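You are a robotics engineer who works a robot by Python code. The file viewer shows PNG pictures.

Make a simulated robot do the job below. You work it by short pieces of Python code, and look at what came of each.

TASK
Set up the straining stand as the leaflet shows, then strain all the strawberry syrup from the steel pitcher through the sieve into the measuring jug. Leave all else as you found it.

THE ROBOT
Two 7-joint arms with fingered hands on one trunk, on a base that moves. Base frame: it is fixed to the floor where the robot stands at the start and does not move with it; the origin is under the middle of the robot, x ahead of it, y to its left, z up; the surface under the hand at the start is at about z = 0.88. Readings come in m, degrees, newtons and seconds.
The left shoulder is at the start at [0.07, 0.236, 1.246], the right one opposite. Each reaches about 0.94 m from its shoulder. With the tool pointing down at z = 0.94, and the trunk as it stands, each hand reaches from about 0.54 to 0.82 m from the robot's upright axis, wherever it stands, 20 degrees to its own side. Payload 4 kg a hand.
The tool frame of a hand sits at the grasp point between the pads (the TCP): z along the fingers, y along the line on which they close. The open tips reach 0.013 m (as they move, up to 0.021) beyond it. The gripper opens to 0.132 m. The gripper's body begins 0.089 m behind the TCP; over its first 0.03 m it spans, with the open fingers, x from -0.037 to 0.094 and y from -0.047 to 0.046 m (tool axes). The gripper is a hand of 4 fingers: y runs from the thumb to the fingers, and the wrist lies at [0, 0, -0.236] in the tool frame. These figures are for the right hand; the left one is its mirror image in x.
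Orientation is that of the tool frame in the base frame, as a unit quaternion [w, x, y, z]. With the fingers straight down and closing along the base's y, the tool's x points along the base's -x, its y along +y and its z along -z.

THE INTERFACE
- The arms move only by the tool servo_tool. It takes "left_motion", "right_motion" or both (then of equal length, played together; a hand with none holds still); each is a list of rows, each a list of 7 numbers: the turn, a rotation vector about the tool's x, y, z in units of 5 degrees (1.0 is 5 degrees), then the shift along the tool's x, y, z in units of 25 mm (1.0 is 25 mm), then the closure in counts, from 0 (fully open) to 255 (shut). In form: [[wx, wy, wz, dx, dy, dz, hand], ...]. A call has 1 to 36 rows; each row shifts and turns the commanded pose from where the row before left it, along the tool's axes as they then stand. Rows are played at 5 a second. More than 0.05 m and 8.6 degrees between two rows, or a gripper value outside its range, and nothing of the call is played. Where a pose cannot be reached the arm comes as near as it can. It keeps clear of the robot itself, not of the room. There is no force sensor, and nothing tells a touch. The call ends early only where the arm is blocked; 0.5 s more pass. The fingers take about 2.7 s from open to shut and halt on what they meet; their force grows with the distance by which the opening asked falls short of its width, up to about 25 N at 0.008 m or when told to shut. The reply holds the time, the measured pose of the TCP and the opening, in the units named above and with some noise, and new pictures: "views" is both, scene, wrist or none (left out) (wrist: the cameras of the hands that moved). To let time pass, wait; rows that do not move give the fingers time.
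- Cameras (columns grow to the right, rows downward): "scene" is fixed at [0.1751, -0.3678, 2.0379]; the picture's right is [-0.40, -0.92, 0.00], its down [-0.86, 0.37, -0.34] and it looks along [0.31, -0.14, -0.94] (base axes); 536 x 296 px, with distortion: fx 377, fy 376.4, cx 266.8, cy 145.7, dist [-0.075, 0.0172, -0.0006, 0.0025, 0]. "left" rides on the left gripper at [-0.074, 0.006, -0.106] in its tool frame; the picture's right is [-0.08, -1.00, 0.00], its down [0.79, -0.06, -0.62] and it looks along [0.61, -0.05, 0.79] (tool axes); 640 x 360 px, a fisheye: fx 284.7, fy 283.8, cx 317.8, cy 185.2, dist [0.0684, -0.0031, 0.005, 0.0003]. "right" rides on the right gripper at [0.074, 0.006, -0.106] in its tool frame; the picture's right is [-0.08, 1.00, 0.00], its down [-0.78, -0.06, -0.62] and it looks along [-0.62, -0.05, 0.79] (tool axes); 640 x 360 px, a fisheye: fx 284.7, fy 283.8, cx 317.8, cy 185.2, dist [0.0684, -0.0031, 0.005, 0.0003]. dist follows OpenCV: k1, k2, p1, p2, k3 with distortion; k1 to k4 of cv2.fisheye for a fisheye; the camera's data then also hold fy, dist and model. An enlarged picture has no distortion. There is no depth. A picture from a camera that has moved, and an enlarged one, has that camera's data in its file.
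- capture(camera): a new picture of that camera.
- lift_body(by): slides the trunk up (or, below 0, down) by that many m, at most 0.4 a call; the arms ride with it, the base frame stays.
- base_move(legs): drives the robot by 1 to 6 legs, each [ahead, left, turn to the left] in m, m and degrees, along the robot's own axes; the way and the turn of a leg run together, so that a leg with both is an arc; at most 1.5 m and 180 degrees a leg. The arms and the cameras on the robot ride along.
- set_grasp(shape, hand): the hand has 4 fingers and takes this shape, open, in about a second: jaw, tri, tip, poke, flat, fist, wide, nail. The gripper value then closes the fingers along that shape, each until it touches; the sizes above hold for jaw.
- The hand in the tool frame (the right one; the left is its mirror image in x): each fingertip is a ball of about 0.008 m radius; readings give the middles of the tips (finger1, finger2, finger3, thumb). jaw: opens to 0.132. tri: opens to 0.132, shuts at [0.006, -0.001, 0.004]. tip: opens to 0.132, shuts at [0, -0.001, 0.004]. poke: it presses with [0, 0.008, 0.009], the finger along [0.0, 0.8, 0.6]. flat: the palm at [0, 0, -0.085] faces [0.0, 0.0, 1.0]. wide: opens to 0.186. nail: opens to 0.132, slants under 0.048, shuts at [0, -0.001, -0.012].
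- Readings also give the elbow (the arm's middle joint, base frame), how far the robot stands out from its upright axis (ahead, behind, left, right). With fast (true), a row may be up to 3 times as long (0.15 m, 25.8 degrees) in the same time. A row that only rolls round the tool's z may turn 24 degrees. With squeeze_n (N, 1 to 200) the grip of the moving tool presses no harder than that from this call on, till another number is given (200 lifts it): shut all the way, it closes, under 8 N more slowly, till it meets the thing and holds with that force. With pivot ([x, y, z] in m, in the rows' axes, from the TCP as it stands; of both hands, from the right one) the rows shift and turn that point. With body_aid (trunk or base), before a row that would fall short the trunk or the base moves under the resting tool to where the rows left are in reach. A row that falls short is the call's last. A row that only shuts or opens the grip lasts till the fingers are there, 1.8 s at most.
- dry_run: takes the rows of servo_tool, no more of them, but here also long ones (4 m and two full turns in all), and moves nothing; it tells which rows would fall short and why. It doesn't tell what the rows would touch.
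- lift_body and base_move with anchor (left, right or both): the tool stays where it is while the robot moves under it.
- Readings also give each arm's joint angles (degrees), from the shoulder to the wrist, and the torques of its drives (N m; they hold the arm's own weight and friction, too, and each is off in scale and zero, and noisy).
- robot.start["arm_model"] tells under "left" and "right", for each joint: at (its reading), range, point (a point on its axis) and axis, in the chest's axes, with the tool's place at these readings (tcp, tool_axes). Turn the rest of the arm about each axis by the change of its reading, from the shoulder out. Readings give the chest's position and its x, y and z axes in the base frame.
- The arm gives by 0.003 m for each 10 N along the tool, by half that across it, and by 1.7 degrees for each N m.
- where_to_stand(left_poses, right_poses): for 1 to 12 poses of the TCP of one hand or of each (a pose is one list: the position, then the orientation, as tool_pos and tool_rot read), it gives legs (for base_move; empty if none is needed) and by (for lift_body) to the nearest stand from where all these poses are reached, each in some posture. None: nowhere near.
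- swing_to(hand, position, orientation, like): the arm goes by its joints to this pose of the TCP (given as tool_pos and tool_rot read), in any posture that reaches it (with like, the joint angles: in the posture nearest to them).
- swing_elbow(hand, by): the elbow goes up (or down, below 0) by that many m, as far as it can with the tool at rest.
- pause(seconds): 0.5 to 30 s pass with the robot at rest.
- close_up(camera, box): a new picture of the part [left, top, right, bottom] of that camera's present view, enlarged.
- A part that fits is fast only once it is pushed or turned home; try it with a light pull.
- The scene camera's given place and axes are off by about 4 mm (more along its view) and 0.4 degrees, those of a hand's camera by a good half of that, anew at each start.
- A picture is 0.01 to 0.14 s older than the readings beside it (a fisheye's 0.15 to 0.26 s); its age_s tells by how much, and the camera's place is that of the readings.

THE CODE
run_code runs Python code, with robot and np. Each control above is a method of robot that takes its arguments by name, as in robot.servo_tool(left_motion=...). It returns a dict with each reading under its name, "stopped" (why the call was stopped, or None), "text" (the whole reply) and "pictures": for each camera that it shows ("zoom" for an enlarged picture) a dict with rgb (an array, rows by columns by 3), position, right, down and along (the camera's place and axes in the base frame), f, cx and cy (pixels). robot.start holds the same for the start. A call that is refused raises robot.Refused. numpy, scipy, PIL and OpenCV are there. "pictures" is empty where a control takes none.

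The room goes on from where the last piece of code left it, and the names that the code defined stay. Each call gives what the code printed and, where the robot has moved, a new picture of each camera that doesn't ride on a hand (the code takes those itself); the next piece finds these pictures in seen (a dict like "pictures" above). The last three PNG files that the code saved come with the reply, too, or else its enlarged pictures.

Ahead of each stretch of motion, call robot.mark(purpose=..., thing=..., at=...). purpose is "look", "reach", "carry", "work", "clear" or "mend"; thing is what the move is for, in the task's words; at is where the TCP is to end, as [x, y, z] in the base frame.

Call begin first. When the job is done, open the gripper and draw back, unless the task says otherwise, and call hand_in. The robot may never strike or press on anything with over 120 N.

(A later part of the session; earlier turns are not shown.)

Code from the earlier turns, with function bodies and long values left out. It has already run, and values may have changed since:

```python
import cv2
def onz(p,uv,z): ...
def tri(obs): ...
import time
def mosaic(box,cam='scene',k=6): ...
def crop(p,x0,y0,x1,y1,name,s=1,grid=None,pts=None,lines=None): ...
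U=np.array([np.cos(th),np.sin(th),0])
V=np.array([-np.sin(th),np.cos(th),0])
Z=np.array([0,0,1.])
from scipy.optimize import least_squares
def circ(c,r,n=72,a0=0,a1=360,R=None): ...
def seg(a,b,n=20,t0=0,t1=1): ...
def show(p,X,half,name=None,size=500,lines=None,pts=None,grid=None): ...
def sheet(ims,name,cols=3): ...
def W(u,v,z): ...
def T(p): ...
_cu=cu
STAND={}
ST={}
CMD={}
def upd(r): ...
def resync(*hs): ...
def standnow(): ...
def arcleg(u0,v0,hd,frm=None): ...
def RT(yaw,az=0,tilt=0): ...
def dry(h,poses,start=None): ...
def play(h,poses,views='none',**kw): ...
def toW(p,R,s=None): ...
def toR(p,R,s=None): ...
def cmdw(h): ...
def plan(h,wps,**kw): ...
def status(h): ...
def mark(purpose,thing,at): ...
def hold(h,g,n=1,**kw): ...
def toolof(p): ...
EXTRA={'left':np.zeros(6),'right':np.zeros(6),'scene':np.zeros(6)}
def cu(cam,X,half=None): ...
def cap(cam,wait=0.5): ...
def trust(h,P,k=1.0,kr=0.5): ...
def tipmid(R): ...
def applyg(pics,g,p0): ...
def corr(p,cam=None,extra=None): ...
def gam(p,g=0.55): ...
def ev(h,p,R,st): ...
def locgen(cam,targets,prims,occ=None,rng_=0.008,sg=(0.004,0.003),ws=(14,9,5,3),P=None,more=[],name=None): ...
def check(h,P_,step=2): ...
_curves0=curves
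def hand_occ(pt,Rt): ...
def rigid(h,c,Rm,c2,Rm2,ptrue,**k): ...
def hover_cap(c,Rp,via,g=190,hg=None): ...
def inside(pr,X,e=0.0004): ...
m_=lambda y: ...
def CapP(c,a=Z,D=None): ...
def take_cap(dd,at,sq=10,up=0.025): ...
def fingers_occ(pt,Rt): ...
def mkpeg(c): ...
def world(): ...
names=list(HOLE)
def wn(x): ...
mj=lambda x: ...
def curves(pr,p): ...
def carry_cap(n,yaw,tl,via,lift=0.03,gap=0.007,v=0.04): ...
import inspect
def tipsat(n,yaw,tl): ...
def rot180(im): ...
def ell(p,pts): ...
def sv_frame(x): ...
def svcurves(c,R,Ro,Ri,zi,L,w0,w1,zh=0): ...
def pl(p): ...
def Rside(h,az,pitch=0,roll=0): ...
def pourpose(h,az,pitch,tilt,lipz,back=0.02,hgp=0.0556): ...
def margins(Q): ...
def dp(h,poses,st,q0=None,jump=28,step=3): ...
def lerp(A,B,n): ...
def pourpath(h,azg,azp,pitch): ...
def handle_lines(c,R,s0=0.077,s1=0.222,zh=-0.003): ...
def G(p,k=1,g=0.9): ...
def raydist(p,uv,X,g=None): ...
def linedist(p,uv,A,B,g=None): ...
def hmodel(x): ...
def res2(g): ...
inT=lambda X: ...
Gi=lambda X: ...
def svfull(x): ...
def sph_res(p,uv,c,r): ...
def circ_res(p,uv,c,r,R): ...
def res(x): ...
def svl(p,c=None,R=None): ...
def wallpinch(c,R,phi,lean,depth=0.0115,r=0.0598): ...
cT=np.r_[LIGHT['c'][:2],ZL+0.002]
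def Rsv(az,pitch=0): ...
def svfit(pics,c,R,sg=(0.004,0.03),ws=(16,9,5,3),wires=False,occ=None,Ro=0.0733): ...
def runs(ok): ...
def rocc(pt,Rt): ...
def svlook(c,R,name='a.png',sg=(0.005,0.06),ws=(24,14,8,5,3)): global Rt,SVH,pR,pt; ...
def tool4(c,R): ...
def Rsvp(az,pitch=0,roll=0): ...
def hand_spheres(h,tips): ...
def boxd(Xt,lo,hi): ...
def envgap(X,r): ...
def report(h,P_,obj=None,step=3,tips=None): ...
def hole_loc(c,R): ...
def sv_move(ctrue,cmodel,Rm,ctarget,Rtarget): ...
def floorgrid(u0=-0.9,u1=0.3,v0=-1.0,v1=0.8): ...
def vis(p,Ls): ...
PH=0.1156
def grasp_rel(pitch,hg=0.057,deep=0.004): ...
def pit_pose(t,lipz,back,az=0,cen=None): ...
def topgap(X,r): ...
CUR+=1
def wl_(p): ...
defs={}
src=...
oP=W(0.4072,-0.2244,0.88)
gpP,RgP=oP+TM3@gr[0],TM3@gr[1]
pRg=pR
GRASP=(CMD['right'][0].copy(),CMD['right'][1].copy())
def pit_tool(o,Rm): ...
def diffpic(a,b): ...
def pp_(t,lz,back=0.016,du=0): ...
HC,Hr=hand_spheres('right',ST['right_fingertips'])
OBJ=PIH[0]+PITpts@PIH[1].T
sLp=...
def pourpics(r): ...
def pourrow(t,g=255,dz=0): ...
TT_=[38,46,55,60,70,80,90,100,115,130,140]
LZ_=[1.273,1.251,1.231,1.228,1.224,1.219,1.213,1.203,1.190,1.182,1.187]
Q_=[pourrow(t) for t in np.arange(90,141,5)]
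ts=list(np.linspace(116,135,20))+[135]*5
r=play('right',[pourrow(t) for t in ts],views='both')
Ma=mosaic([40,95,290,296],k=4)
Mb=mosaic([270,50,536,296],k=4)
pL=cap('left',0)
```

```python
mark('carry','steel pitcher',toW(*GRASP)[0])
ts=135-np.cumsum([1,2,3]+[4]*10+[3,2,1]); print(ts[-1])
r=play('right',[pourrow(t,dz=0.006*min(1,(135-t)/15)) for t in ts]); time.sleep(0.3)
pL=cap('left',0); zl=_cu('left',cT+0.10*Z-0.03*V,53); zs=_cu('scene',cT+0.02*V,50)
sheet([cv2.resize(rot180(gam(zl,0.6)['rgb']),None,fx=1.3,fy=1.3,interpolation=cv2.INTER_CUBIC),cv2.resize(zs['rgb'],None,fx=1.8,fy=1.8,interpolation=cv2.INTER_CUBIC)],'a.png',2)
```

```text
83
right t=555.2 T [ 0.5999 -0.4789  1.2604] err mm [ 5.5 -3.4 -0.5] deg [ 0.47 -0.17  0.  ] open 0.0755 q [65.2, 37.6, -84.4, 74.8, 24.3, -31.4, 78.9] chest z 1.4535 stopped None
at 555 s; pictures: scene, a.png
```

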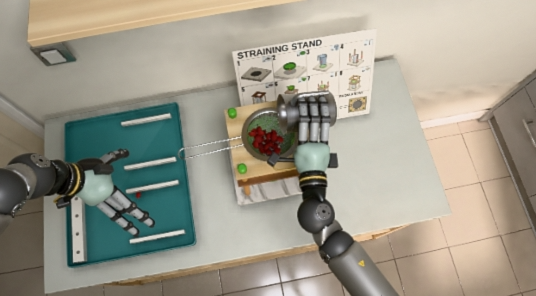

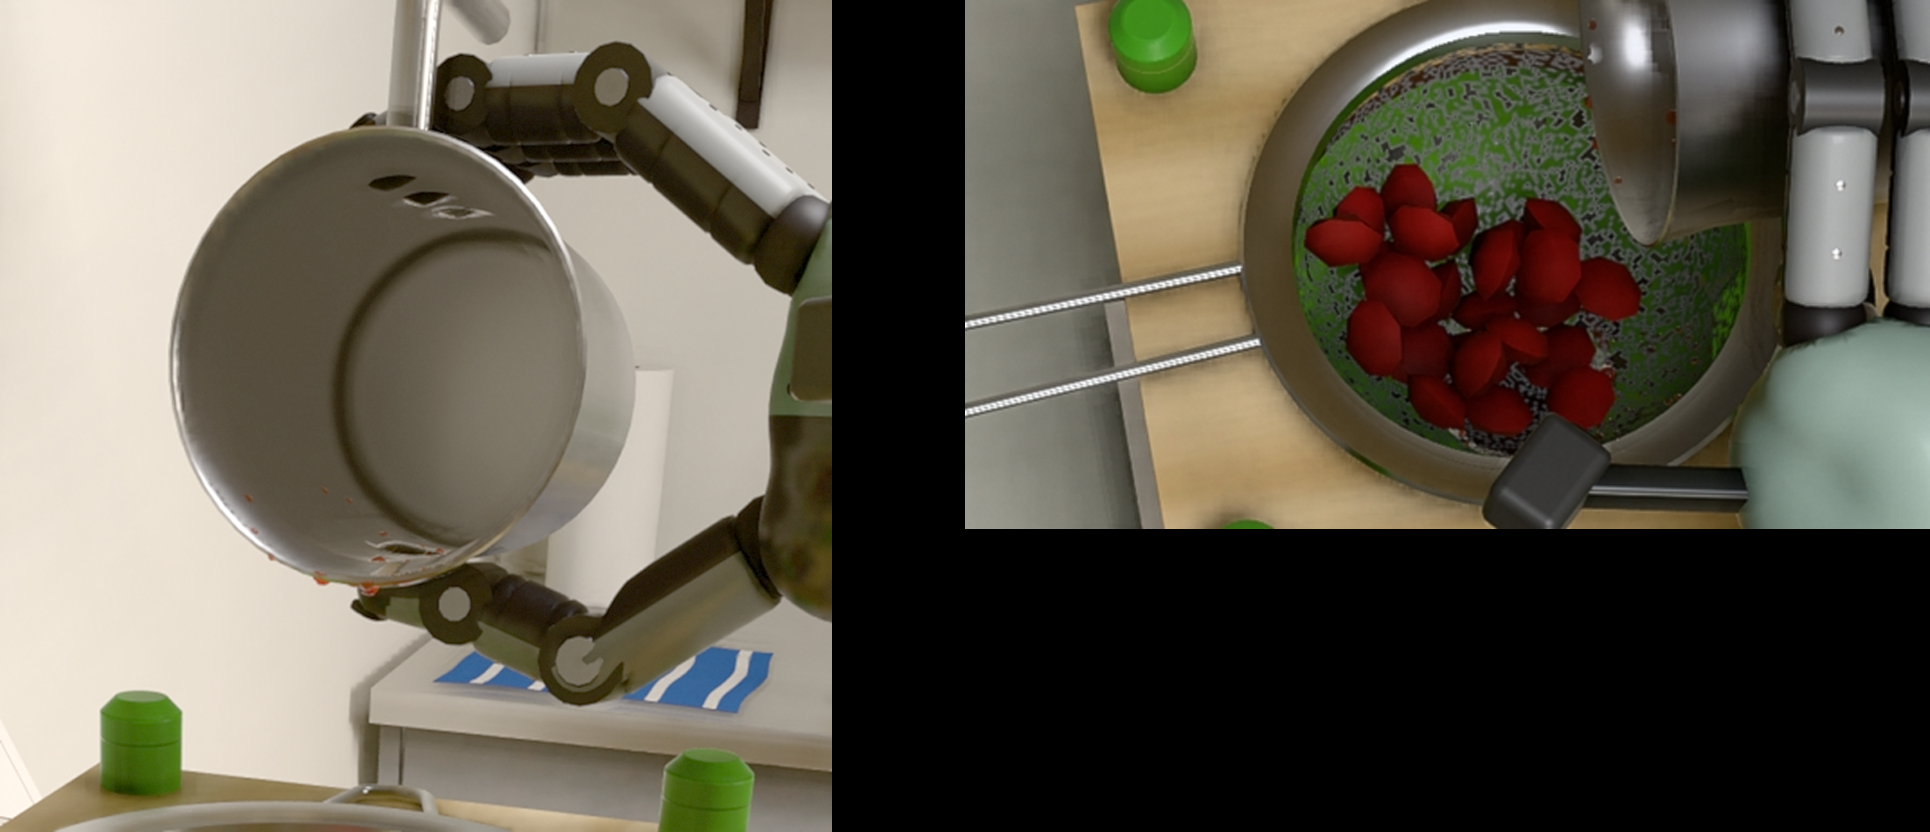

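```python
pg,Rg=toW(*GRASP)
D=lambda pr,**k:dict(zip(('p','R'),pr),**k)
wl=[D(pp_(58,1.25),b=0.02,v=0.02,w=6),D(pp_(30,1.30,0.016,-0.05),b=0.03,v=0.03,w=6),D(pp_(10,1.315,0.0,-0.185),b=0.07,v=0.035,w=6),dict(p=W(0.398,-0.235,1.08),R=Rg,b=0.07,v=0.036),dict(p=pg+0.03*Z,b=0.01,v=0.03),dict(p=pg+0.005*Z,v=0.012)]
P_=plan('right',wl); print(len(P_)); report('right',P_,OBJ); r=dry('right',P_)
mg_=min(min(topgap(toW(q[0],q[1])[0]+HC@toW(q[0],q[1])[1].T,Hr).min(),topgap(toW(q[0],q[1])[0]+OBJ@toW(q[0],q[1])[1].T,0).min()) for q in P_); print(mg_)
if 'every row' in r['text'] and mg_>0.012:
    play('right',P_); pR=cap('right')
    sheet([crop(gam(pR,0.9),0,0,640,360,None,1.5),diffpic(pRg,pR)],'a.png',2)
```

```text
28
{'hand-stand': (32, 0), 'hand-caps': (17, 0), 'hand-leaflet': (249, 0), 'hand-table': (29, 27), 'hand-shelf': (203, 1), 'obj-stand': (32, 15), 'obj-caps': (22, 8), 'obj-leaflet': (233, 3), 'obj-table': (3, 27), 'obj-shelf': (187, 2)}
every row is in reach
0.01760916203105506
right t=561.8 T [ 0.4138 -0.2266  0.945 ] err mm [ 7.1 -2.7  1.9] deg [ 0.33  0.19 -0.03] open 0.0754 q [23.1, 10.8, -76.0, 62.7, 50.8, -12.2, 130.4] chest z 1.4516 stopped None
at 562 s; pictures: scene, a.png
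```

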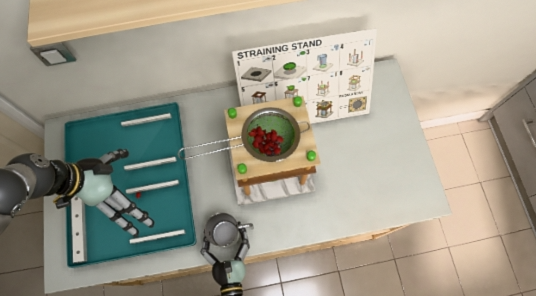

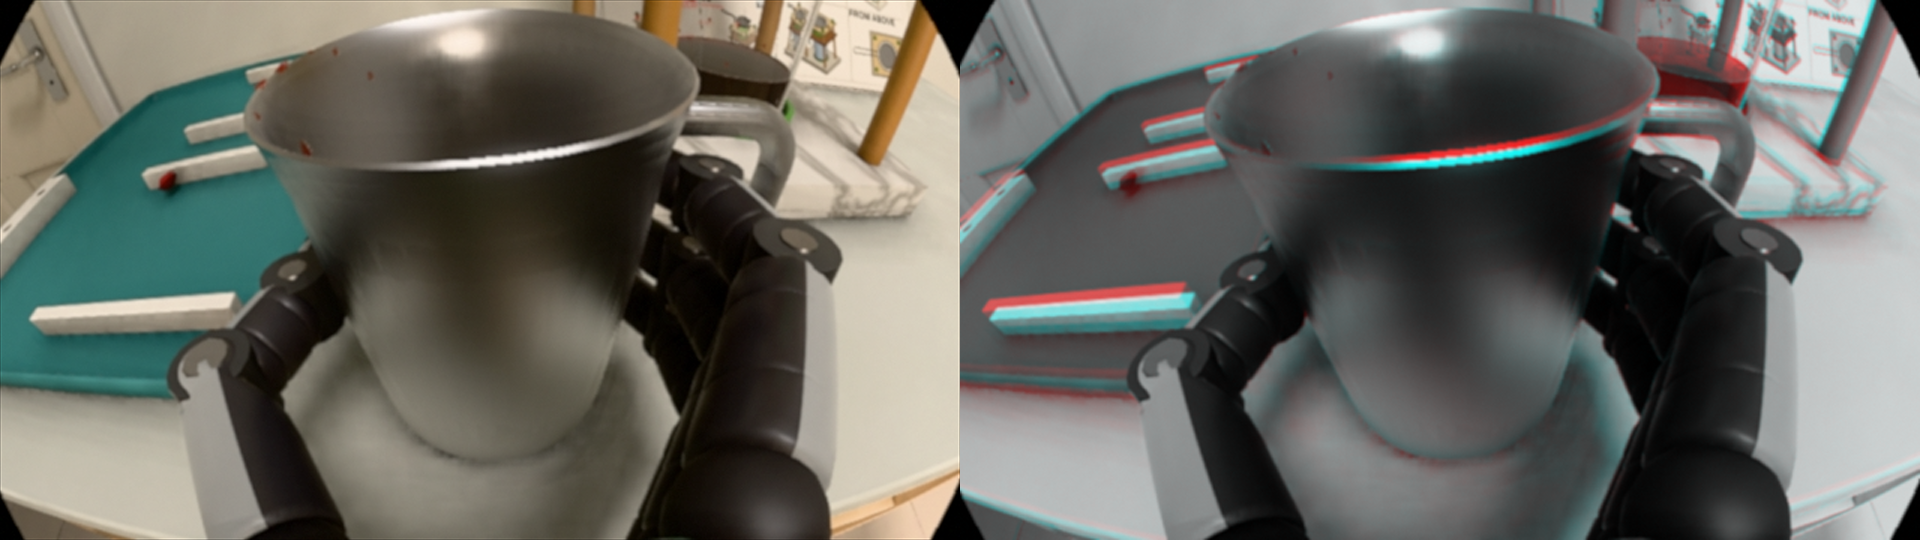

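```python
tq=np.array(ST['right_joint torques'])
play('right',plan('right',[dict(d=-0.0066*Z-0.0007*V,v=0.003)])); print((np.array(ST['right_joint torques'])-tq).round(2))
p,R=CMD['right']; mark('clear','steel pitcher',cmdw('right')[0]-0.11*RgP[:,2])
play('right',[(p,R,120),(p,R,100),(p,R,80),(p,R,62)]); print(ST['right_fingertips'])
pR=cap('right'); Mp4=mosaic([190,205,275,275]); Mp4['extra']=np.zeros(6); corr(Mp4,'scene')
sheet([crop(gam(pR,0.9),0,0,640,360,None,1.5),crop(gam(Mp4,0.7),0,0,Mp4['rgb'].shape[1],Mp4['rgb'].shape[0],None,1.7,lines=[circ(oP+PH*Z,0.0455)])],'a.png',2)
```

```text
right t=563.1 T [ 0.4133 -0.2279  0.9377] err mm [ 6.6 -3.4  1.2] deg [0.25 0.19 0.05] open 0.0754 q [23.6, 10.3, -77.3, 60.5, 51.4, -11.8, 132.2] chest z 1.453 stopped None
[-1.01  0.06 -0.27 -1.53 -0.39 -0.52  0.03]
right t=565.3 T [ 0.4142 -0.2266  0.9376] err mm [ 7.5 -2.   1.1] deg [ 0.32  0.19 -0.19] open 0.0975 q [23.6, 10.3, -77.3, 60.4, 51.3, -11.9, 132.3] chest z 1.4529 stopped None
[[0.023, 0.0581, 0.0062], [-0.0004, 0.0568, 0.0064], [-0.0228, 0.0568, 0.0051], [0.0003, -0.0588, 0.0034]]
at 565 s; pictures: scene, a.png
```

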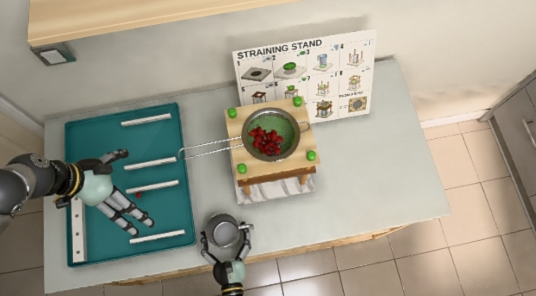

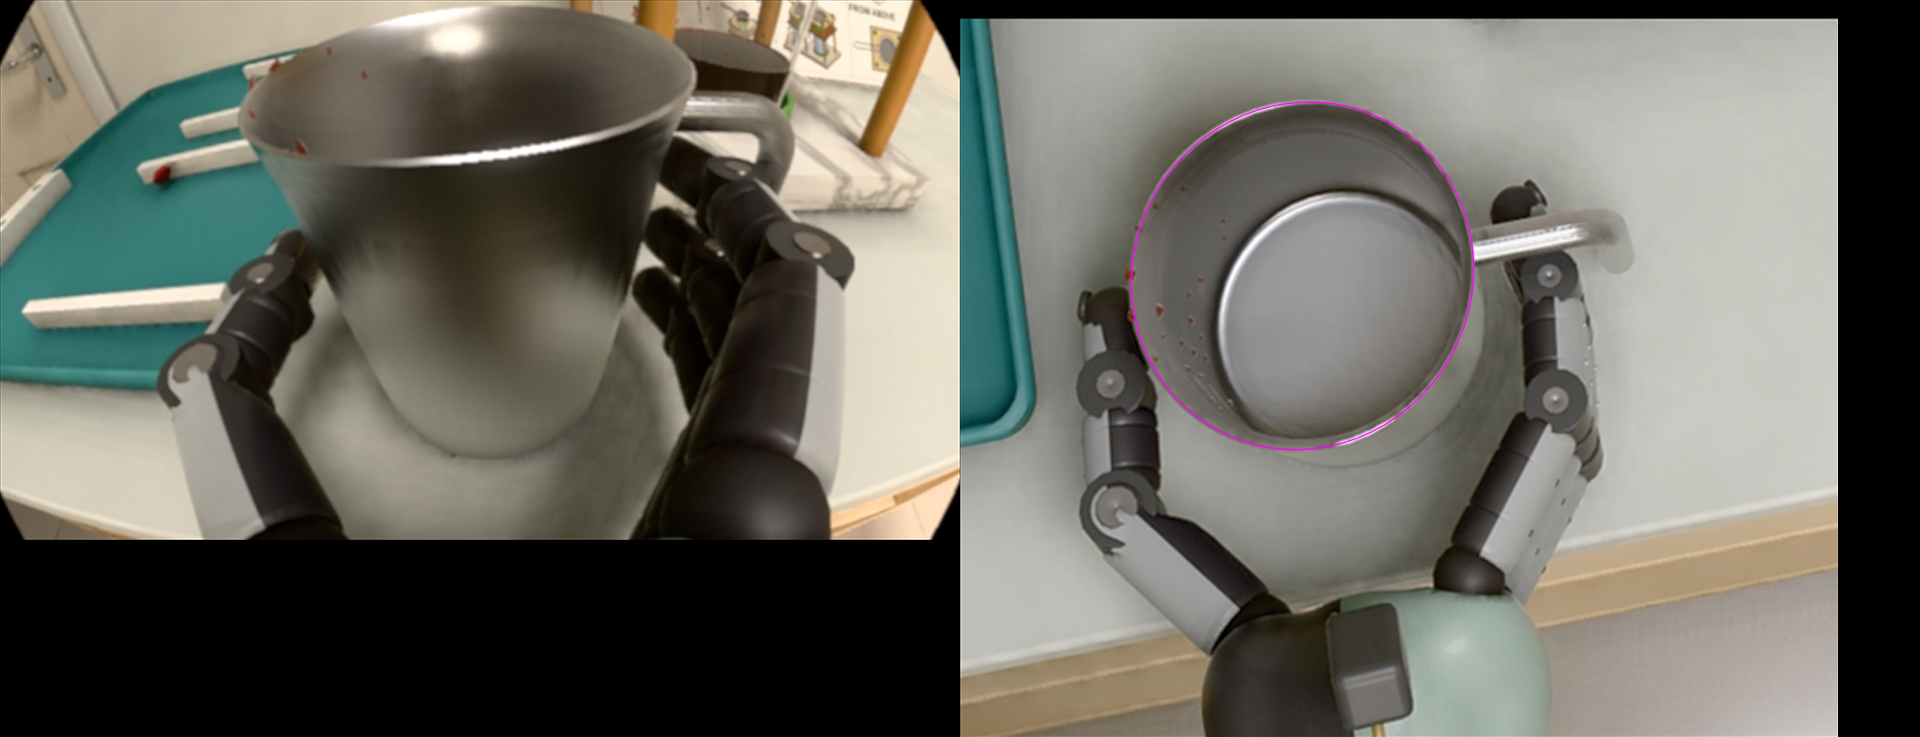

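```python
Xb=onz(Ma,(430,411),0.891); print(T(Xb))
zs=cu('scene',Xb,45); zr=cu('right',Xb,53)
sheet([show(gam(zs,0.7),Xb,50,size=700,grid=20),crop(gam(zr,0.8),160,160,480,480,None,700/320,grid=40)],'a.png',2)
st=standnow()
for s_ in (st,np.array([-0.1,-0.1,-10,1.45]),np.array([-0.03,-0.13,-10,1.45]),np.array([-0.05,-0.15,-20,1.45])):
    print(s_,'pick',[ev('left',Xb,RT(175,355,l),s_) for l in (5,15,25,35)],'drop',[ev('left',cT-0.01*Z,RT(145,325,l),s_) for l in (10,25,40,55)])
```

```text
[0.5769 0.0281 0.891 ]
[-0.2323 -0.102  -9.6     1.4529] pick ['  --  ', '  --  ', ' 1/375/  56', '24/431/ -35'] drop ['  --  ', '  --  ', '  --  ', '  --  ']
[ -0.1   -0.1  -10.     1.45] pick ['30/277/  39', '36/302/  41', '44/341/  35', '59/410/   5'] drop ['  --  ', '  --  ', '15/196/  11', '25/264/   2']
[ -0.03  -0.13 -10.     1.45] pick ['31/267/  47', '36/299/  45', '46/339/  36', '48/404/  12'] drop ['  --  ', '13/135/  33', '24/181/  32', '32/250/   9']
[ -0.05  -0.15 -20.     1.45] pick ['33/262/  45', '40/299/  42', '49/342/  32', '45/398/  18'] drop ['17/118/  44', '29/156/  56', '34/189/  56', '46/224/  30']
at 565 s; pictures: a.png
```

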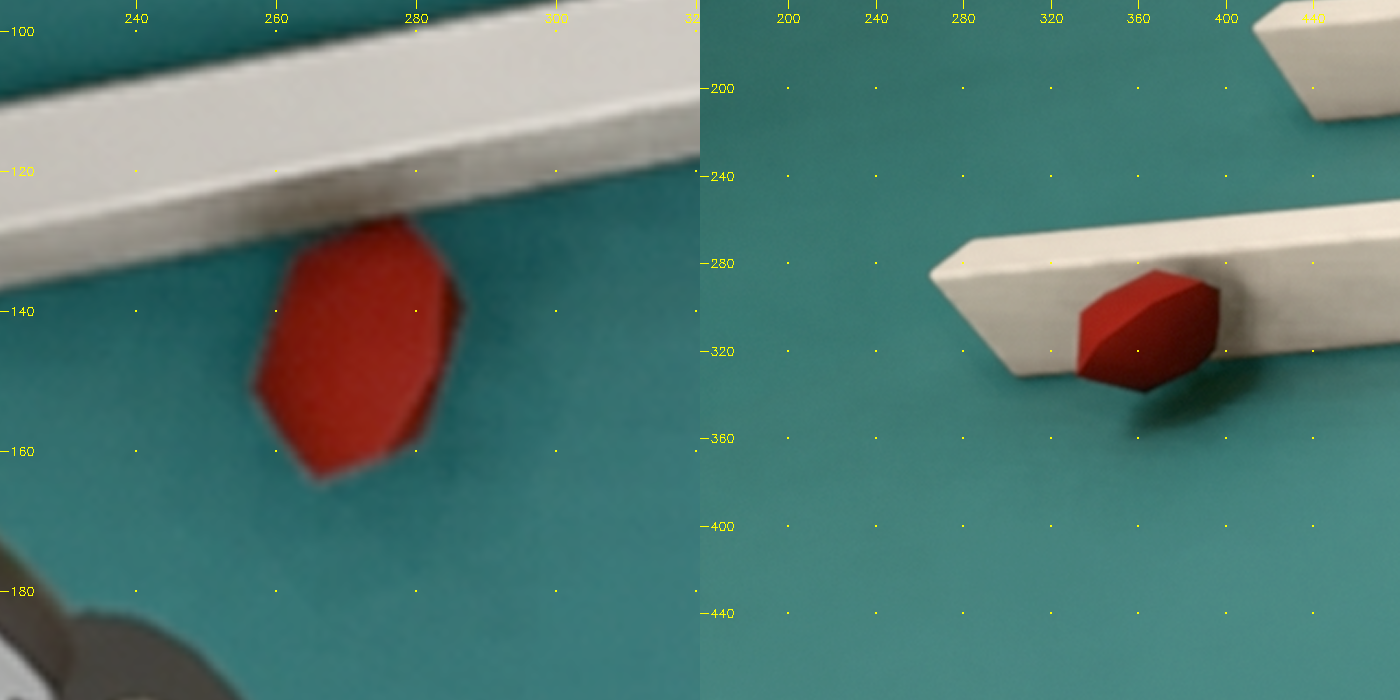

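```python
pl0,Rl0=cmdw('left')
for s_ in (np.array([-0.05,-0.15,-20,1.45]),np.array([-0.08,-0.15,-20,1.45]),np.array([-0.10,-0.17,-22,1.45])):
    print(s_,'hold',ev('left',pl0,Rl0,s_),'pick',[ev('left',Xb,RT(172,352,l),s_) for l in (5,15)],'drop',[ev('left',cT-0.01*Z,RT(150,330,l),s_) for l in (15,25,35)])
p,R=cmdw('right')
P_=plan('right',[dict(p=p-0.085*R[:,2],v=0.02,b=0.02),dict(p=W(0.205,-0.30,1.03),v=0.035,g=0)])
r=dry('right',P_)
if 'every row' in r['text']: mark('clear','steel pitcher',W(0.205,-0.30,1.03)); play('right',P_)
```

```text
[ -0.05  -0.15 -20.     1.45] hold 22/155/  -2 pick ['33/262/  42', '40/300/  39'] drop ['21/133/  54', '27/162/  62', '30/189/  65']
[ -0.08  -0.15 -20.     1.45] hold 22/155/  -5 pick ['33/269/  39', '40/302/  36'] drop ['18/134/  45', '26/164/  56', '32/191/  59']
[ -0.1   -0.17 -22.     1.45] hold 20/155/ -11 pick ['33/274/  35', '41/303/  33'] drop ['23/140/  50', '28/164/  54', '32/191/  56']
every row is in reach
right t=568.0 T [ 0.2109 -0.3042  1.0315] err mm [ 5.9 -4.2  1.5] deg [0.26 0.1  0.06] open 0.1309 q [8.0, 40.5, -84.4, 112.0, 70.3, -13.9, 110.9] chest z 1.4531 stopped None
at 568 s; pictures: scene
```

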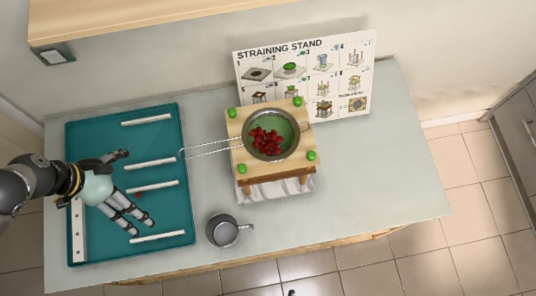

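```python
leg=arcleg(-0.10,-0.17,-22); print(leg)
mark('mend','strawberry piece',Xb)
r=upd(robot.base_move(legs=[leg],anchor='left')); resync(); CUR+=1; STAND[CUR]=STAND[CUR-1].copy()
for k in EXTRA: EXTRA[k]=np.zeros(6)
print(r['stopped']); status('left'); status('right'); print(standnow())
pL,picsL,exL,gL,ims=locgen('left',sLp,world(),rng_=0.014,sg=(0.01,0.008),name='a.png')
pt,Rt=toolof(pL); print(T(pt))
b1_=onz(zs,(271.5,145.5),0.8905); b2_,e=tri([(zs,(271.5,145.5)),(zr,(365,310))]); print(T(b1_),T(b2_),e)
print('rail foot',T(onz(zs,[(250,131),(300,122)],0.8847)[0]),'ends',[T(onz(zs,q,0.8905)).round(4) for q in ((277,127),(266,165),(256,150),(287,139))], 'rail top',T(tri([(zr,(265,285)),(Ma,(381,393))])[0]))
```

```text
[0.14609630522724412, -0.029474793713036764, -12.399999999999999]
None
left t=571.7 T [ 0.5037 -0.0722  1.2448] err mm [0. 0. 0.] deg [0. 0. 0.] open 0.1313 q [123.2, 74.0, -115.5, 113.8, -65.6, 17.2, -11.2] chest z 1.4521 stopped None
right t=571.7 T [ 0.2891 -0.4583  1.0317] err mm [0. 0. 0.] deg [0. 0. 0.] open 0.1315 q [8.1, 40.5, -84.4, 112.1, 70.3, -14.1, 110.9] chest z 1.4521 stopped None
[ -0.0956  -0.1644 -22.       1.4521]
Traceback (most recent call last):
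  File "code210", line 3, in curves
    out=_curves3(pr,p)
  File "code207", line 4, in curves
    return _curves2(pr,p)
  File "code199", line 4, in curves
    return _curves1(pr,p)
  File "code179", line 6, in curves
    return _curves0(pr,p)
TypeError: 'dict' object is not callable
at 572 s; pictures: scene, 1965_zoom.png, 1966_zoom.png, 1967_zoom.png
```

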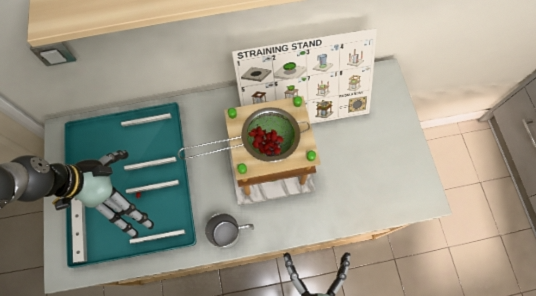

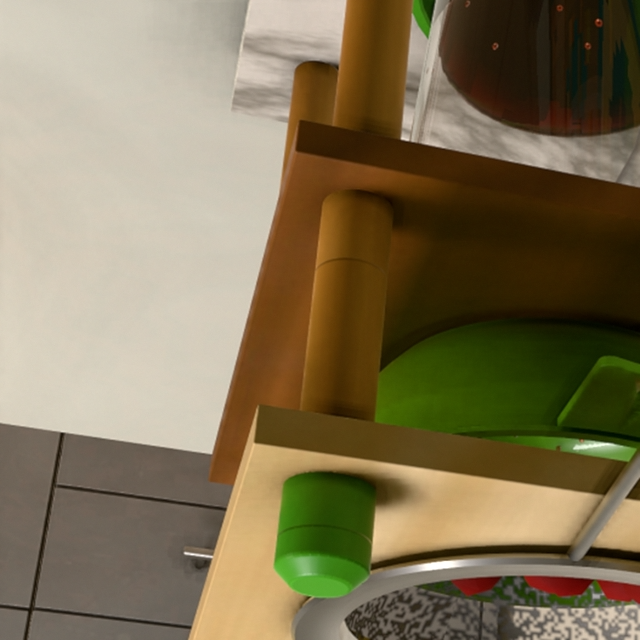

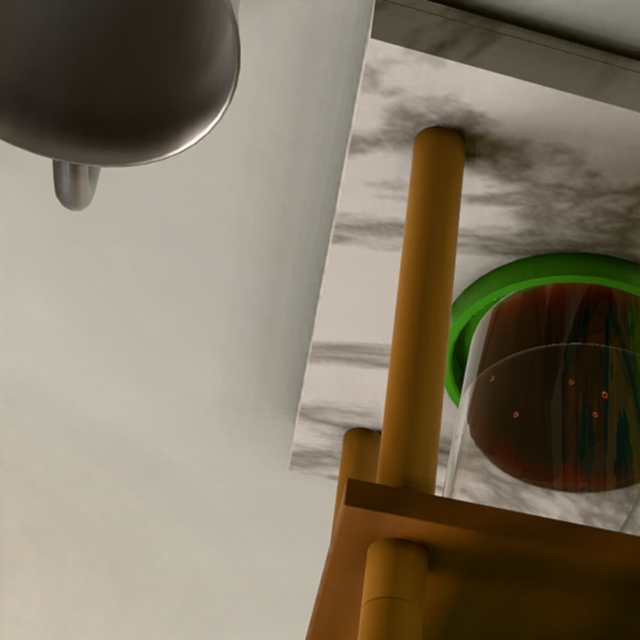

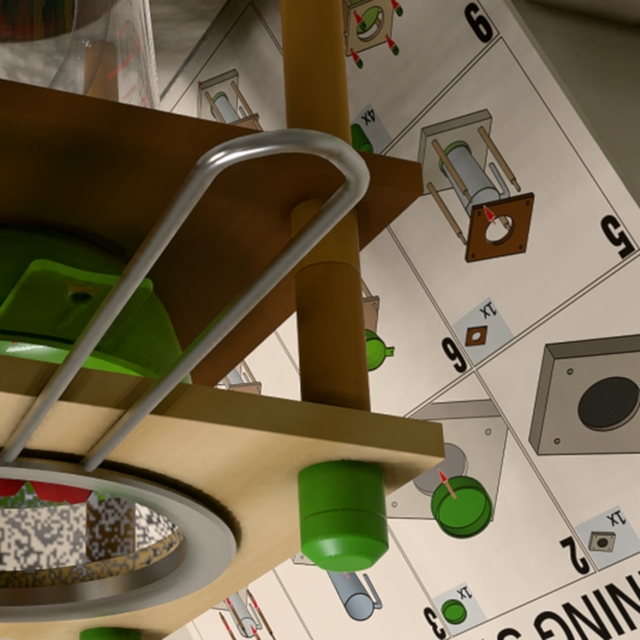

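```python
bad=[n for n in defs if not callable(globals().get(n))]; print(bad)
src=inspect.getsource(_curves0); print(src[:1500])
names=set(_curves0.__code__.co_names); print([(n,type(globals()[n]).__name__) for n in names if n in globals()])
```

```text
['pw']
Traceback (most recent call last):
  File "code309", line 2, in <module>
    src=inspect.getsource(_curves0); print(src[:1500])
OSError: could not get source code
at 572 s; pictures: none, as the robot has not moved
```

```python
exec(defs['pw'][-1][1],globals())
pL,picsL,exL,gL,ims=locgen('left',sLp,world(),rng_=0.014,sg=(0.01,0.008),name='a.png')
pt,Rt=toolof(pL); print(T(pt))
b1_=onz(zs,(271.5,145.5),0.8905); b2_,e=tri([(zs,(271.5,145.5)),(zr,(365,310))]); print(T(b1_),T(b2_),e)
print('rail foot',[T(q).round(4) for q in onz(zs,[(250,131),(300,122)],0.8847)],'ends',[T(onz(zs,q,0.8905)).round(4) for q in ((277,127),(266,165),(256,150),(287,139))], 'rail top',T(tri([(zr,(265,285)),(Ma,(381,398))])[0]))
```

```text
fit n=1436/1706 med=0.79 in=0.61 [ 0.0017  0.0024  0.0019  0.0007 -0.0033  0.006 ]
  left camera shift [-1.2 -2.7 -1.9] [-0.08  0.18 -0.35]
[ 0.5023 -0.07    1.2435]
[0.577  0.0279 0.8905] [0.5757 0.0236 0.9001] [0.002, 0.002]
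rail foot [array([0.5889, 0.0406, 0.8847]), array([0.5887, 0.0135, 0.8847])] ends [array([0.5866, 0.0243, 0.8905]), array([0.5669, 0.0316, 0.8905]), array([0.5761, 0.0363, 0.8905]), array([0.579 , 0.0195, 0.8905])] rail top [0.5912 0.0601 0.9032]
at 572 s; pictures: a.png
```

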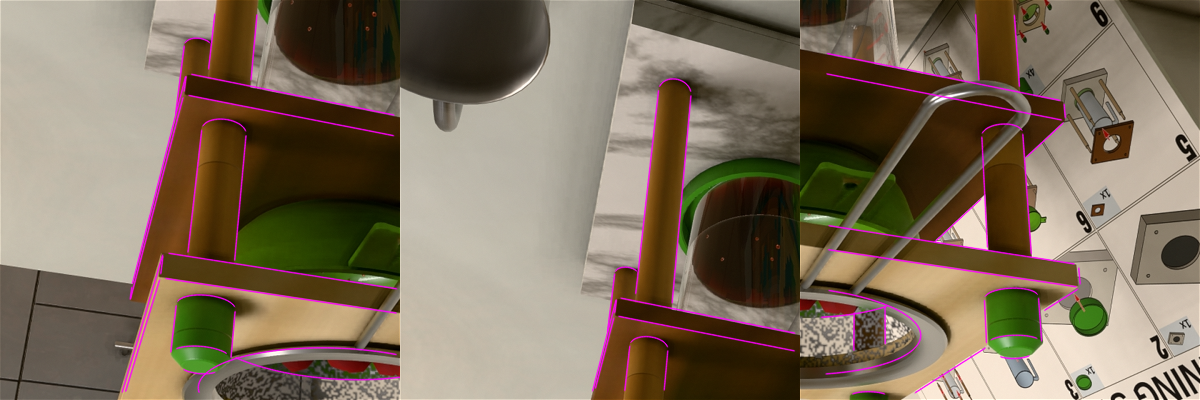

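```python
Xb=W(0.577,0.028,0.8905); Rp=RT(169,349,1.5); ZT=0.8847
trust('left',pL)
gp=np.r_[Xb[:2],ZT+0.0095]-tipmid(Rp)-0.002*U
P_=plan('left',[dict(p=W(0.535,0.0,1.10),R=RT(140,320,12),g=110,b=0.06,v=0.04),dict(p=gp+0.06*Z,R=Rp,g=198,b=0.02,v=0.035),dict(p=gp+0.028*Z,v=0.018)])
print(len(P_)); check('left',P_); r=dry('left',P_)
if 'every row' in r['text']:
    mark('mend','strawberry piece',gp); play('left',P_); print(ST['left_fingertips'])
    pL=cap('left'); pt,Rt=toolof(pL); pa=cu('left',Xb,70)
    sheet([crop(gam(pL,0.8),0,0,640,360,None,1.5),crop(gam(pa,0.8),0,0,640,640,None,1,grid=50,pts=Xb[None],lines=[seg(W(0.589,-0.02,ZT),W(0.589,0.06,ZT))])],'a.png',2)
```

```text
trust [-1.3  2.2 -1.3] [-0.18  0.18 -0.3 ]
14
[(21, 160), (20, 172), (21, 170), (22, 168), (24, 177), (27, 205), (28, 232), (29, 236)]
every row is in reach
left t=575.6 T [0.5749 0.0286 0.929 ] err mm [ 0.6 -1.4  2.4] deg [-0.04 -0.14  0.24] open 0.0287 q [84.3, 49.4, -123.4, 73.2, -51.2, 5.4, 38.3] chest z 1.4523 stopped None
[[-0.0228, 0.1024, -0.0116], [-0.0004, 0.0214, 0.0048], [0.0229, 0.0979, -0.0089], [0.0003, -0.0235, 0.0034]]
at 576 s; pictures: scene, a.png
```

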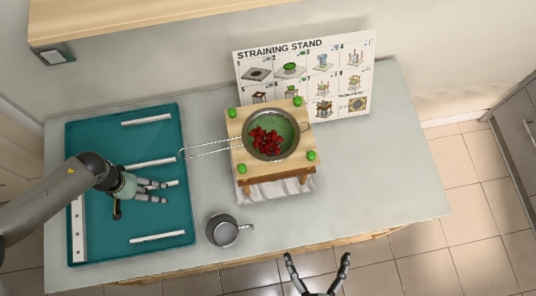

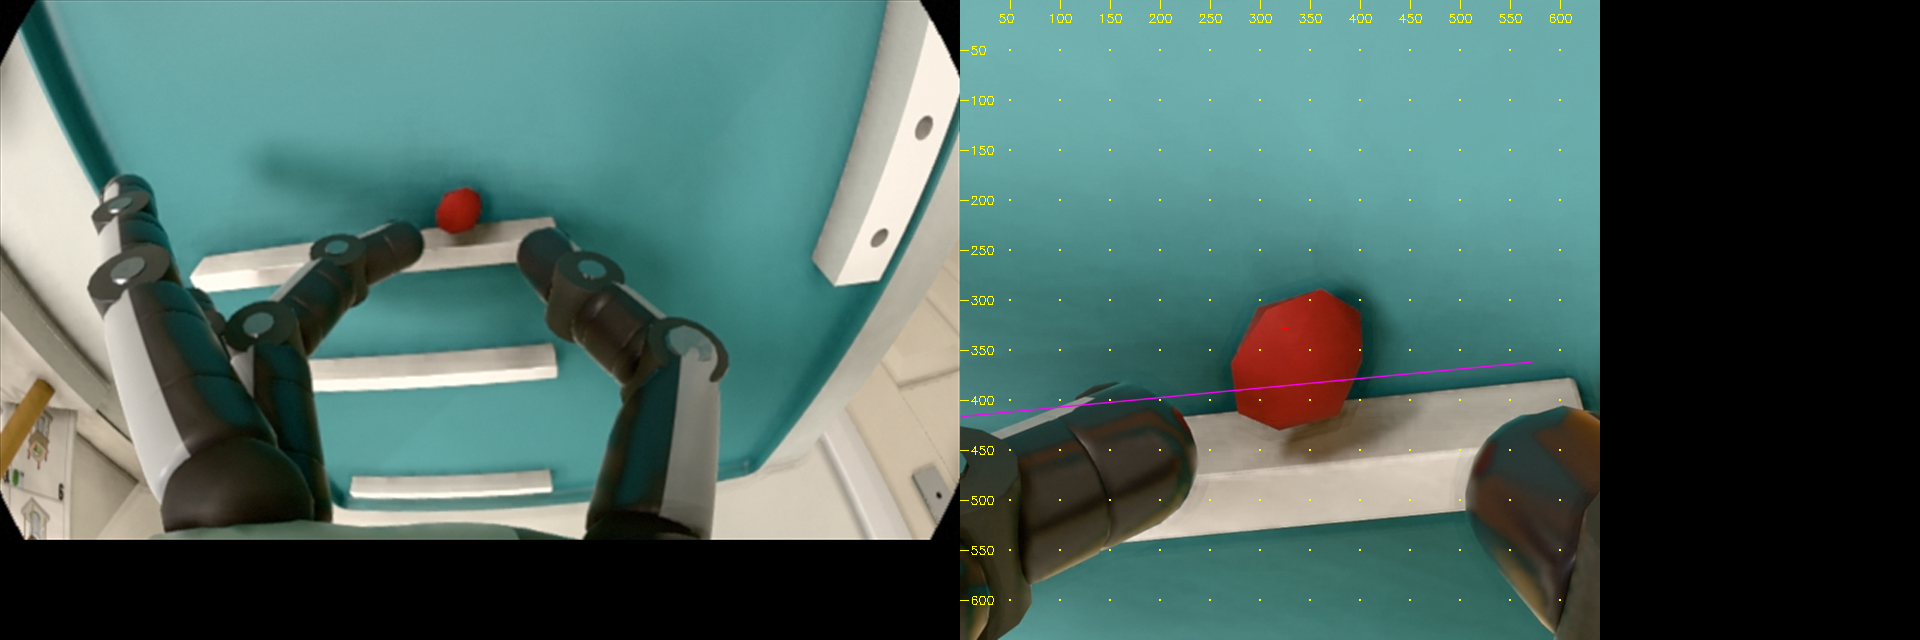

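```python
Xs=onz(Ma,[(383,405),(598,365),(376,310),(365,134),(567,97)],ZT); print(np.array([T(q) for q in Xs]).round(4))
pics=[cu('left',q,54) for q in Xs]
sheet([show(gam(p,0.8),q,80,size=380,grid=40,pts=q[None]) for p,q in zip(pics,Xs)],'a.png',5)
sheet([show(gam(Ma,0.8),q,20,size=380,grid=10,pts=q[None]) for q in Xs],'b.png',5)
```

```text
[[ 0.5904  0.0656  0.8847]
 [ 0.5905 -0.1019  0.8847]
 [ 0.6686  0.0663  0.8847]
 [ 0.8229  0.0661  0.8847]
 [ 0.8247 -0.1017  0.8847]]
at 576 s; pictures: a.png, b.png
```

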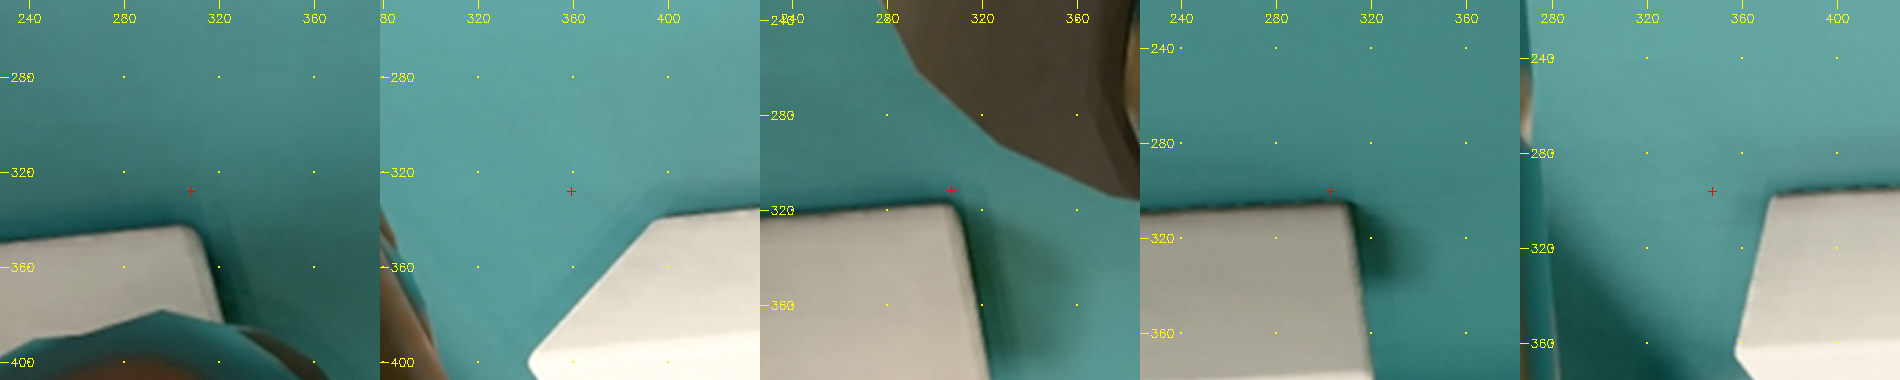

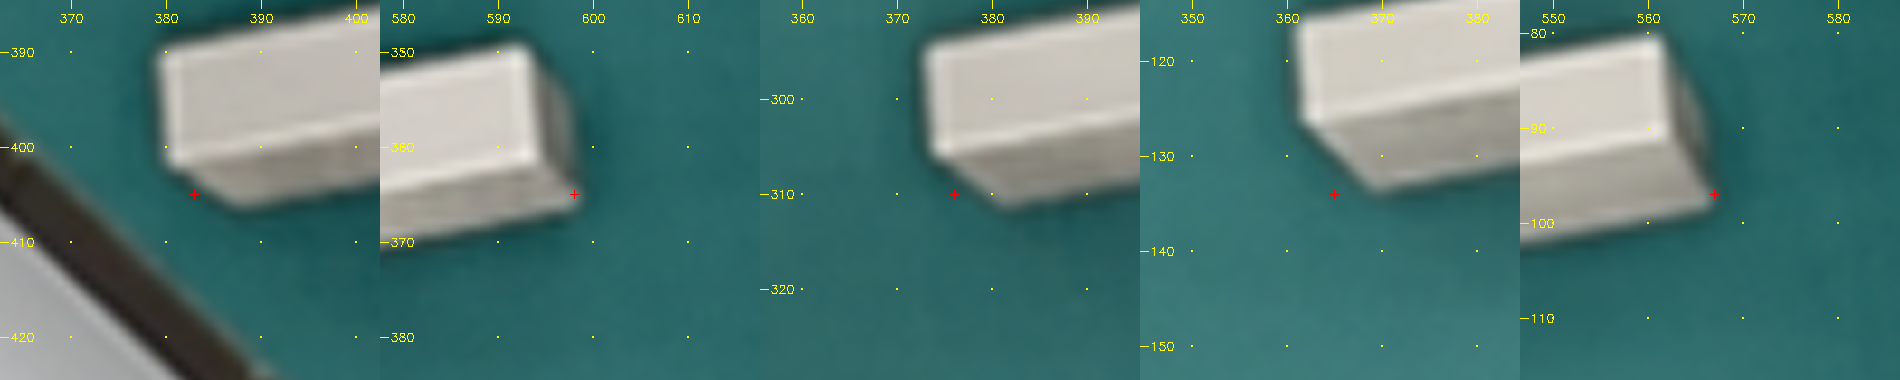

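```python
Xs=onz(Ma,[(387.5,406.7),(599,366.5),(381,311.7),(369.3,134),(567.3,98.3)],ZT)
uvs=[(311,342),(394,340),(311,316),(313,304),(372,298)]
p0=pL['position'].copy()
def rs(g): return np.r_[np.concatenate([raydist(p,uv,X,g) for p,uv,X in zip(pics,uvs,Xs)])/0.5,g[:3]/0.005,g[3:]/0.006]
s=least_squares(rs,np.zeros(6),x_scale=1e-3); g=s.x; print(rs(g).round(1),(T(-g[:3])*1000).round(1),np.degrees(T(-g[3:])).round(2))
applyg([pL,pa],g,p0); pt,Rt=toolof(pL); print('true tool',T(pt),'cmd',T(cmdw('left')[0]))
Xb2,e=tri([(pa,(336,360)),(zs,(271.5,145.5))]); print(T(Xb2),e,[T(onz(pa,(336,360),z)).round(4) for z in (0.8895,0.8905,0.8925)])
d_=np.linalg.norm(Xb-pa['position']); print('width mm',(402-272)/pa['f']*d_*1000)
```

```text
[ 0.5 -0.5 -0.2 -0.   0.   0.1 -1.2  0.2  0.8  0.1  0.9  0.5 -0.1  0.2 -0.1  0.9] [-3.9 -3.3  0.6] [-0.09  0.01 -0.31]
true tool [0.5728 0.0308 0.9276] cmd [0.5742 0.03   0.9266]
[0.5748 0.0257 0.8969] [0.0004, 0.0004] [array([0.5787, 0.0247, 0.8895]), array([0.5781, 0.0248, 0.8905]), array([0.5769, 0.025 , 0.8925])]
width mm 17.215172006304016
at 576 s; pictures: none, as the robot has not moved
```

```python
Xb=W(0.5760,0.0254,0.894); trust('left',pL)
gp=W(0.5752,0.0254,0.8952)-tipmid(Rp)
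play('left',plan('left',[dict(p=gp+0.018*Z,R=Rp,v=0.012,b=0.004,g=203),dict(p=gp,v=0.01)])); print(ST['left_fingertips'])
pL=cap('left'); pt,Rt=toolof(pL); pa=cu('left',pt+tipmid(Rt),70); c0=pt+tipmid(Rt)
pics=[cu('left',q,54) for q in Xs]
sheet([crop(gam(pa,0.8),0,0,640,640,None,1,grid=50,pts=c0[None])],'a.png',1)
sheet([show(gam(p,0.8),q,80,size=380,grid=40,pts=q[None]) for p,q in zip(pics,Xs)],'b.png',5)
```

```text
trust [-1.5  0.8  1.1] [-0.05 -0.2  -0.1 ]
left t=577.1 T [0.5781 0.0234 0.9008] err mm [ 3.6 -4.   1.2] deg [ 0.07 -0.02  0.13] open 0.0268 q [80.3, 46.5, -123.1, 68.4, -48.7, 6.2, 37.8] chest z 1.4523 stopped None
[[-0.0236, 0.0995, -0.0101], [0.0003, 0.0212, 0.0043], [0.0228, 0.0996, -0.0091], [0.0001, -0.0232, 0.0026]]
at 577 s; pictures: scene, a.png, b.png
```

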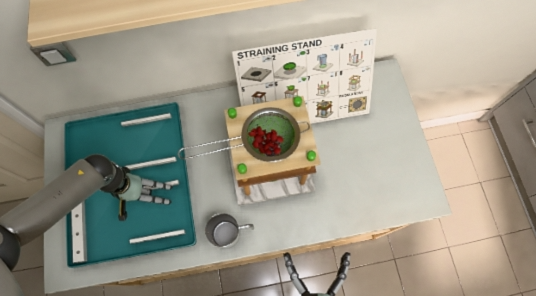

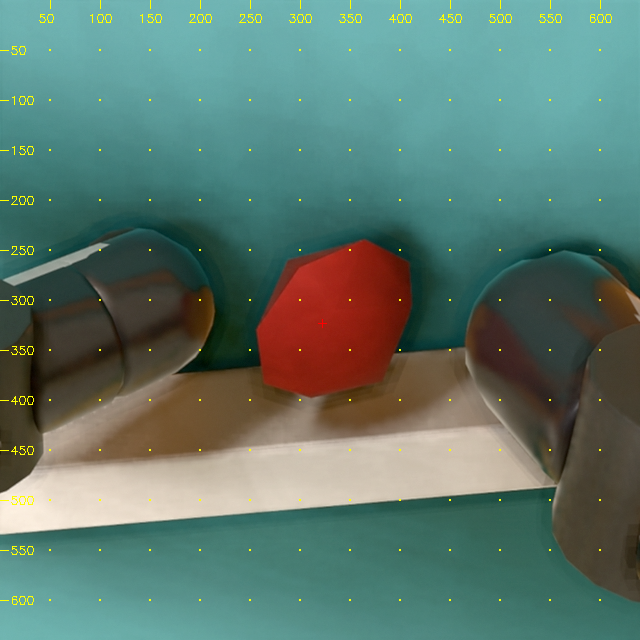

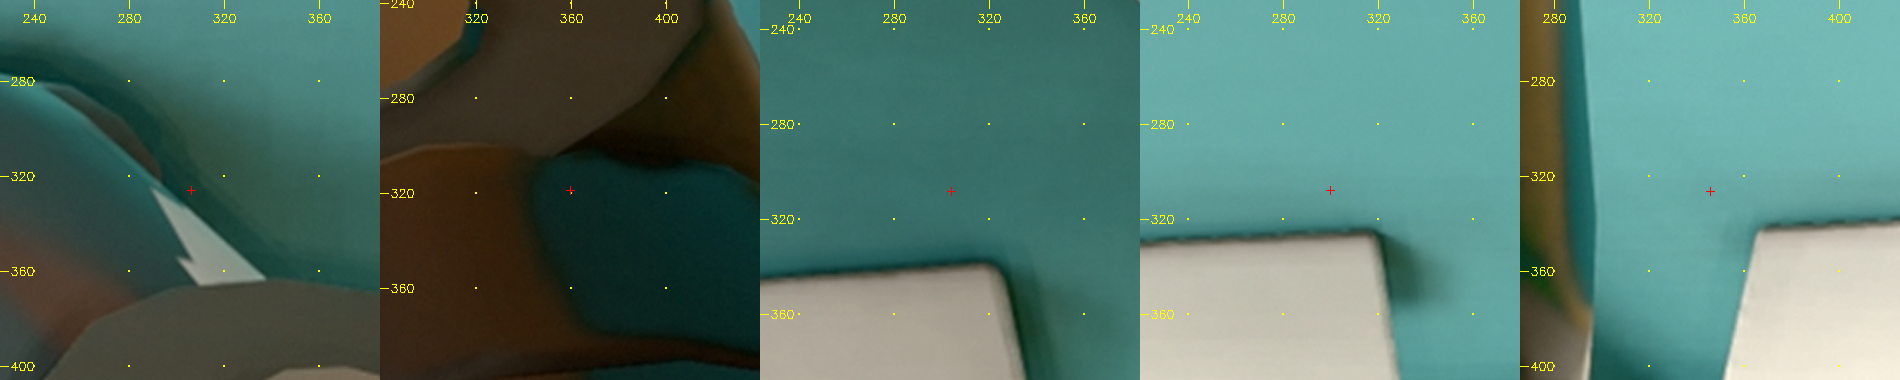

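```python
p,R=CMD['left']; p1=p-0.0005*Z
play('left',[(p1,R,215),(p1,R,242)],squeeze_n=5); hold('left',242,2); print(ST['left_fingertips'])
mark('mend','strawberry piece',cT+0.0*Z)
play('left',plan('left',[dict(d=0.025*Z-0.002*U,v=0.008)])); print(ST['left_fingertips'])
pL=cap('left'); pt,Rt=toolof(pL); pa=cu('left',pt+tipmid(Rt),70)
sheet([crop(gam(pL,0.8),0,0,640,360,None,1.5),crop(gam(pa,0.8),0,0,640,640,None,1)],'a.png',2)
```

```text
left t=579.8 T [0.5787 0.0238 0.8997] err mm [ 4.3 -3.6  0.6] deg [ 0.19 -0.13  0.27] open 0.0092 q [80.3, 46.5, -123.0, 68.5, -48.7, 6.1, 37.9] chest z 1.4523 stopped None
left t=580.9 T [0.5787 0.0238 0.8998] err mm [ 4.3 -3.6  0.7] deg [ 0.19 -0.13  0.27] open 0.0092 q [80.3, 46.5, -123.1, 68.5, -48.7, 6.1, 37.9] chest z 1.4523 stopped None
[[-0.0231, 0.0863, -0.0006], [0.0004, 0.0106, 0.005], [0.023, 0.0894, -0.0022], [-0.0003, -0.0161, 0.0039]]
left t=582.8 T [0.5762 0.0242 0.9264] err mm [ 3.7 -3.2  2.3] deg [ 0.19 -0.13  0.27] open 0.0069 q [83.4, 48.9, -122.3, 72.5, -51.6, 5.1, 38.2] chest z 1.4523 stopped None
[[-0.0232, 0.1028, -0.0119], [0.0003, 0.0122, 0.0054], [0.023, 0.1019, -0.0126], [0.0004, -0.0132, 0.0031]]
at 583 s; pictures: scene, a.png
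```

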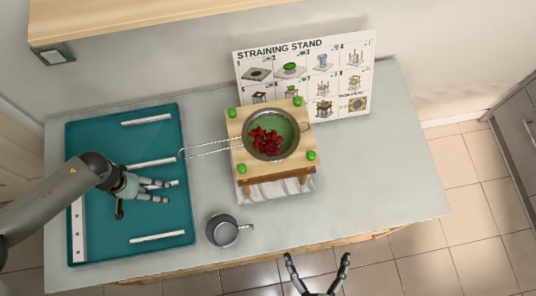

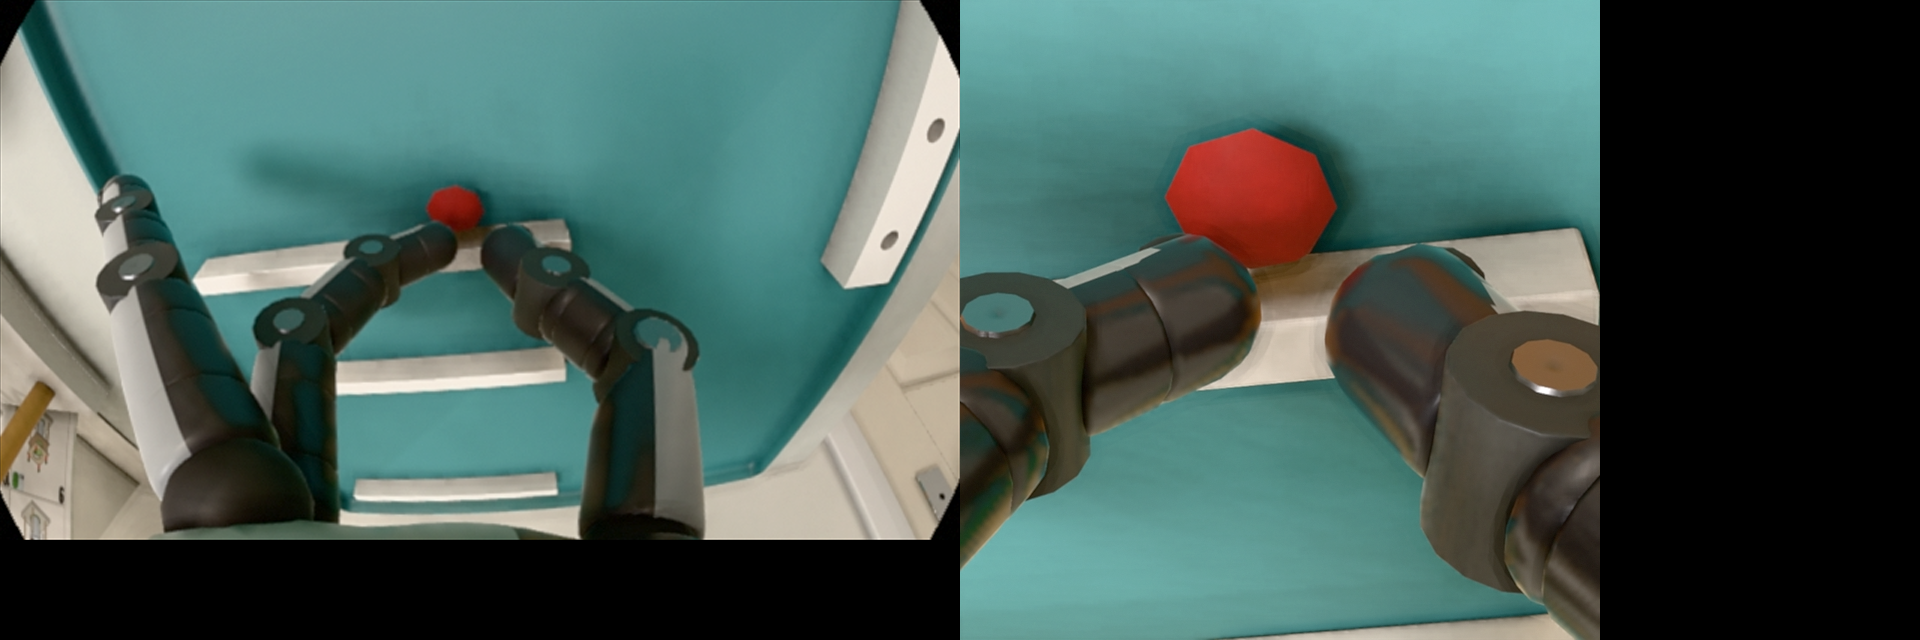

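```python
pics=[cu('left',q,54) for q in Xs]
sheet([show(gam(p,0.8),q,80,size=380,grid=40,pts=q[None]) for p,q in zip(pics,Xs)],'b.png',5)
zs2=cu('scene',Xb,45); pa=cu('left',Xb,60)
sheet([show(gam(zs2,0.7),Xb,60,size=640,grid=20),crop(gam(pa,0.8),0,0,640,640,None,1,grid=50)],'a.png',2)
```

```text
at 583 s; pictures: b.png, a.png
```

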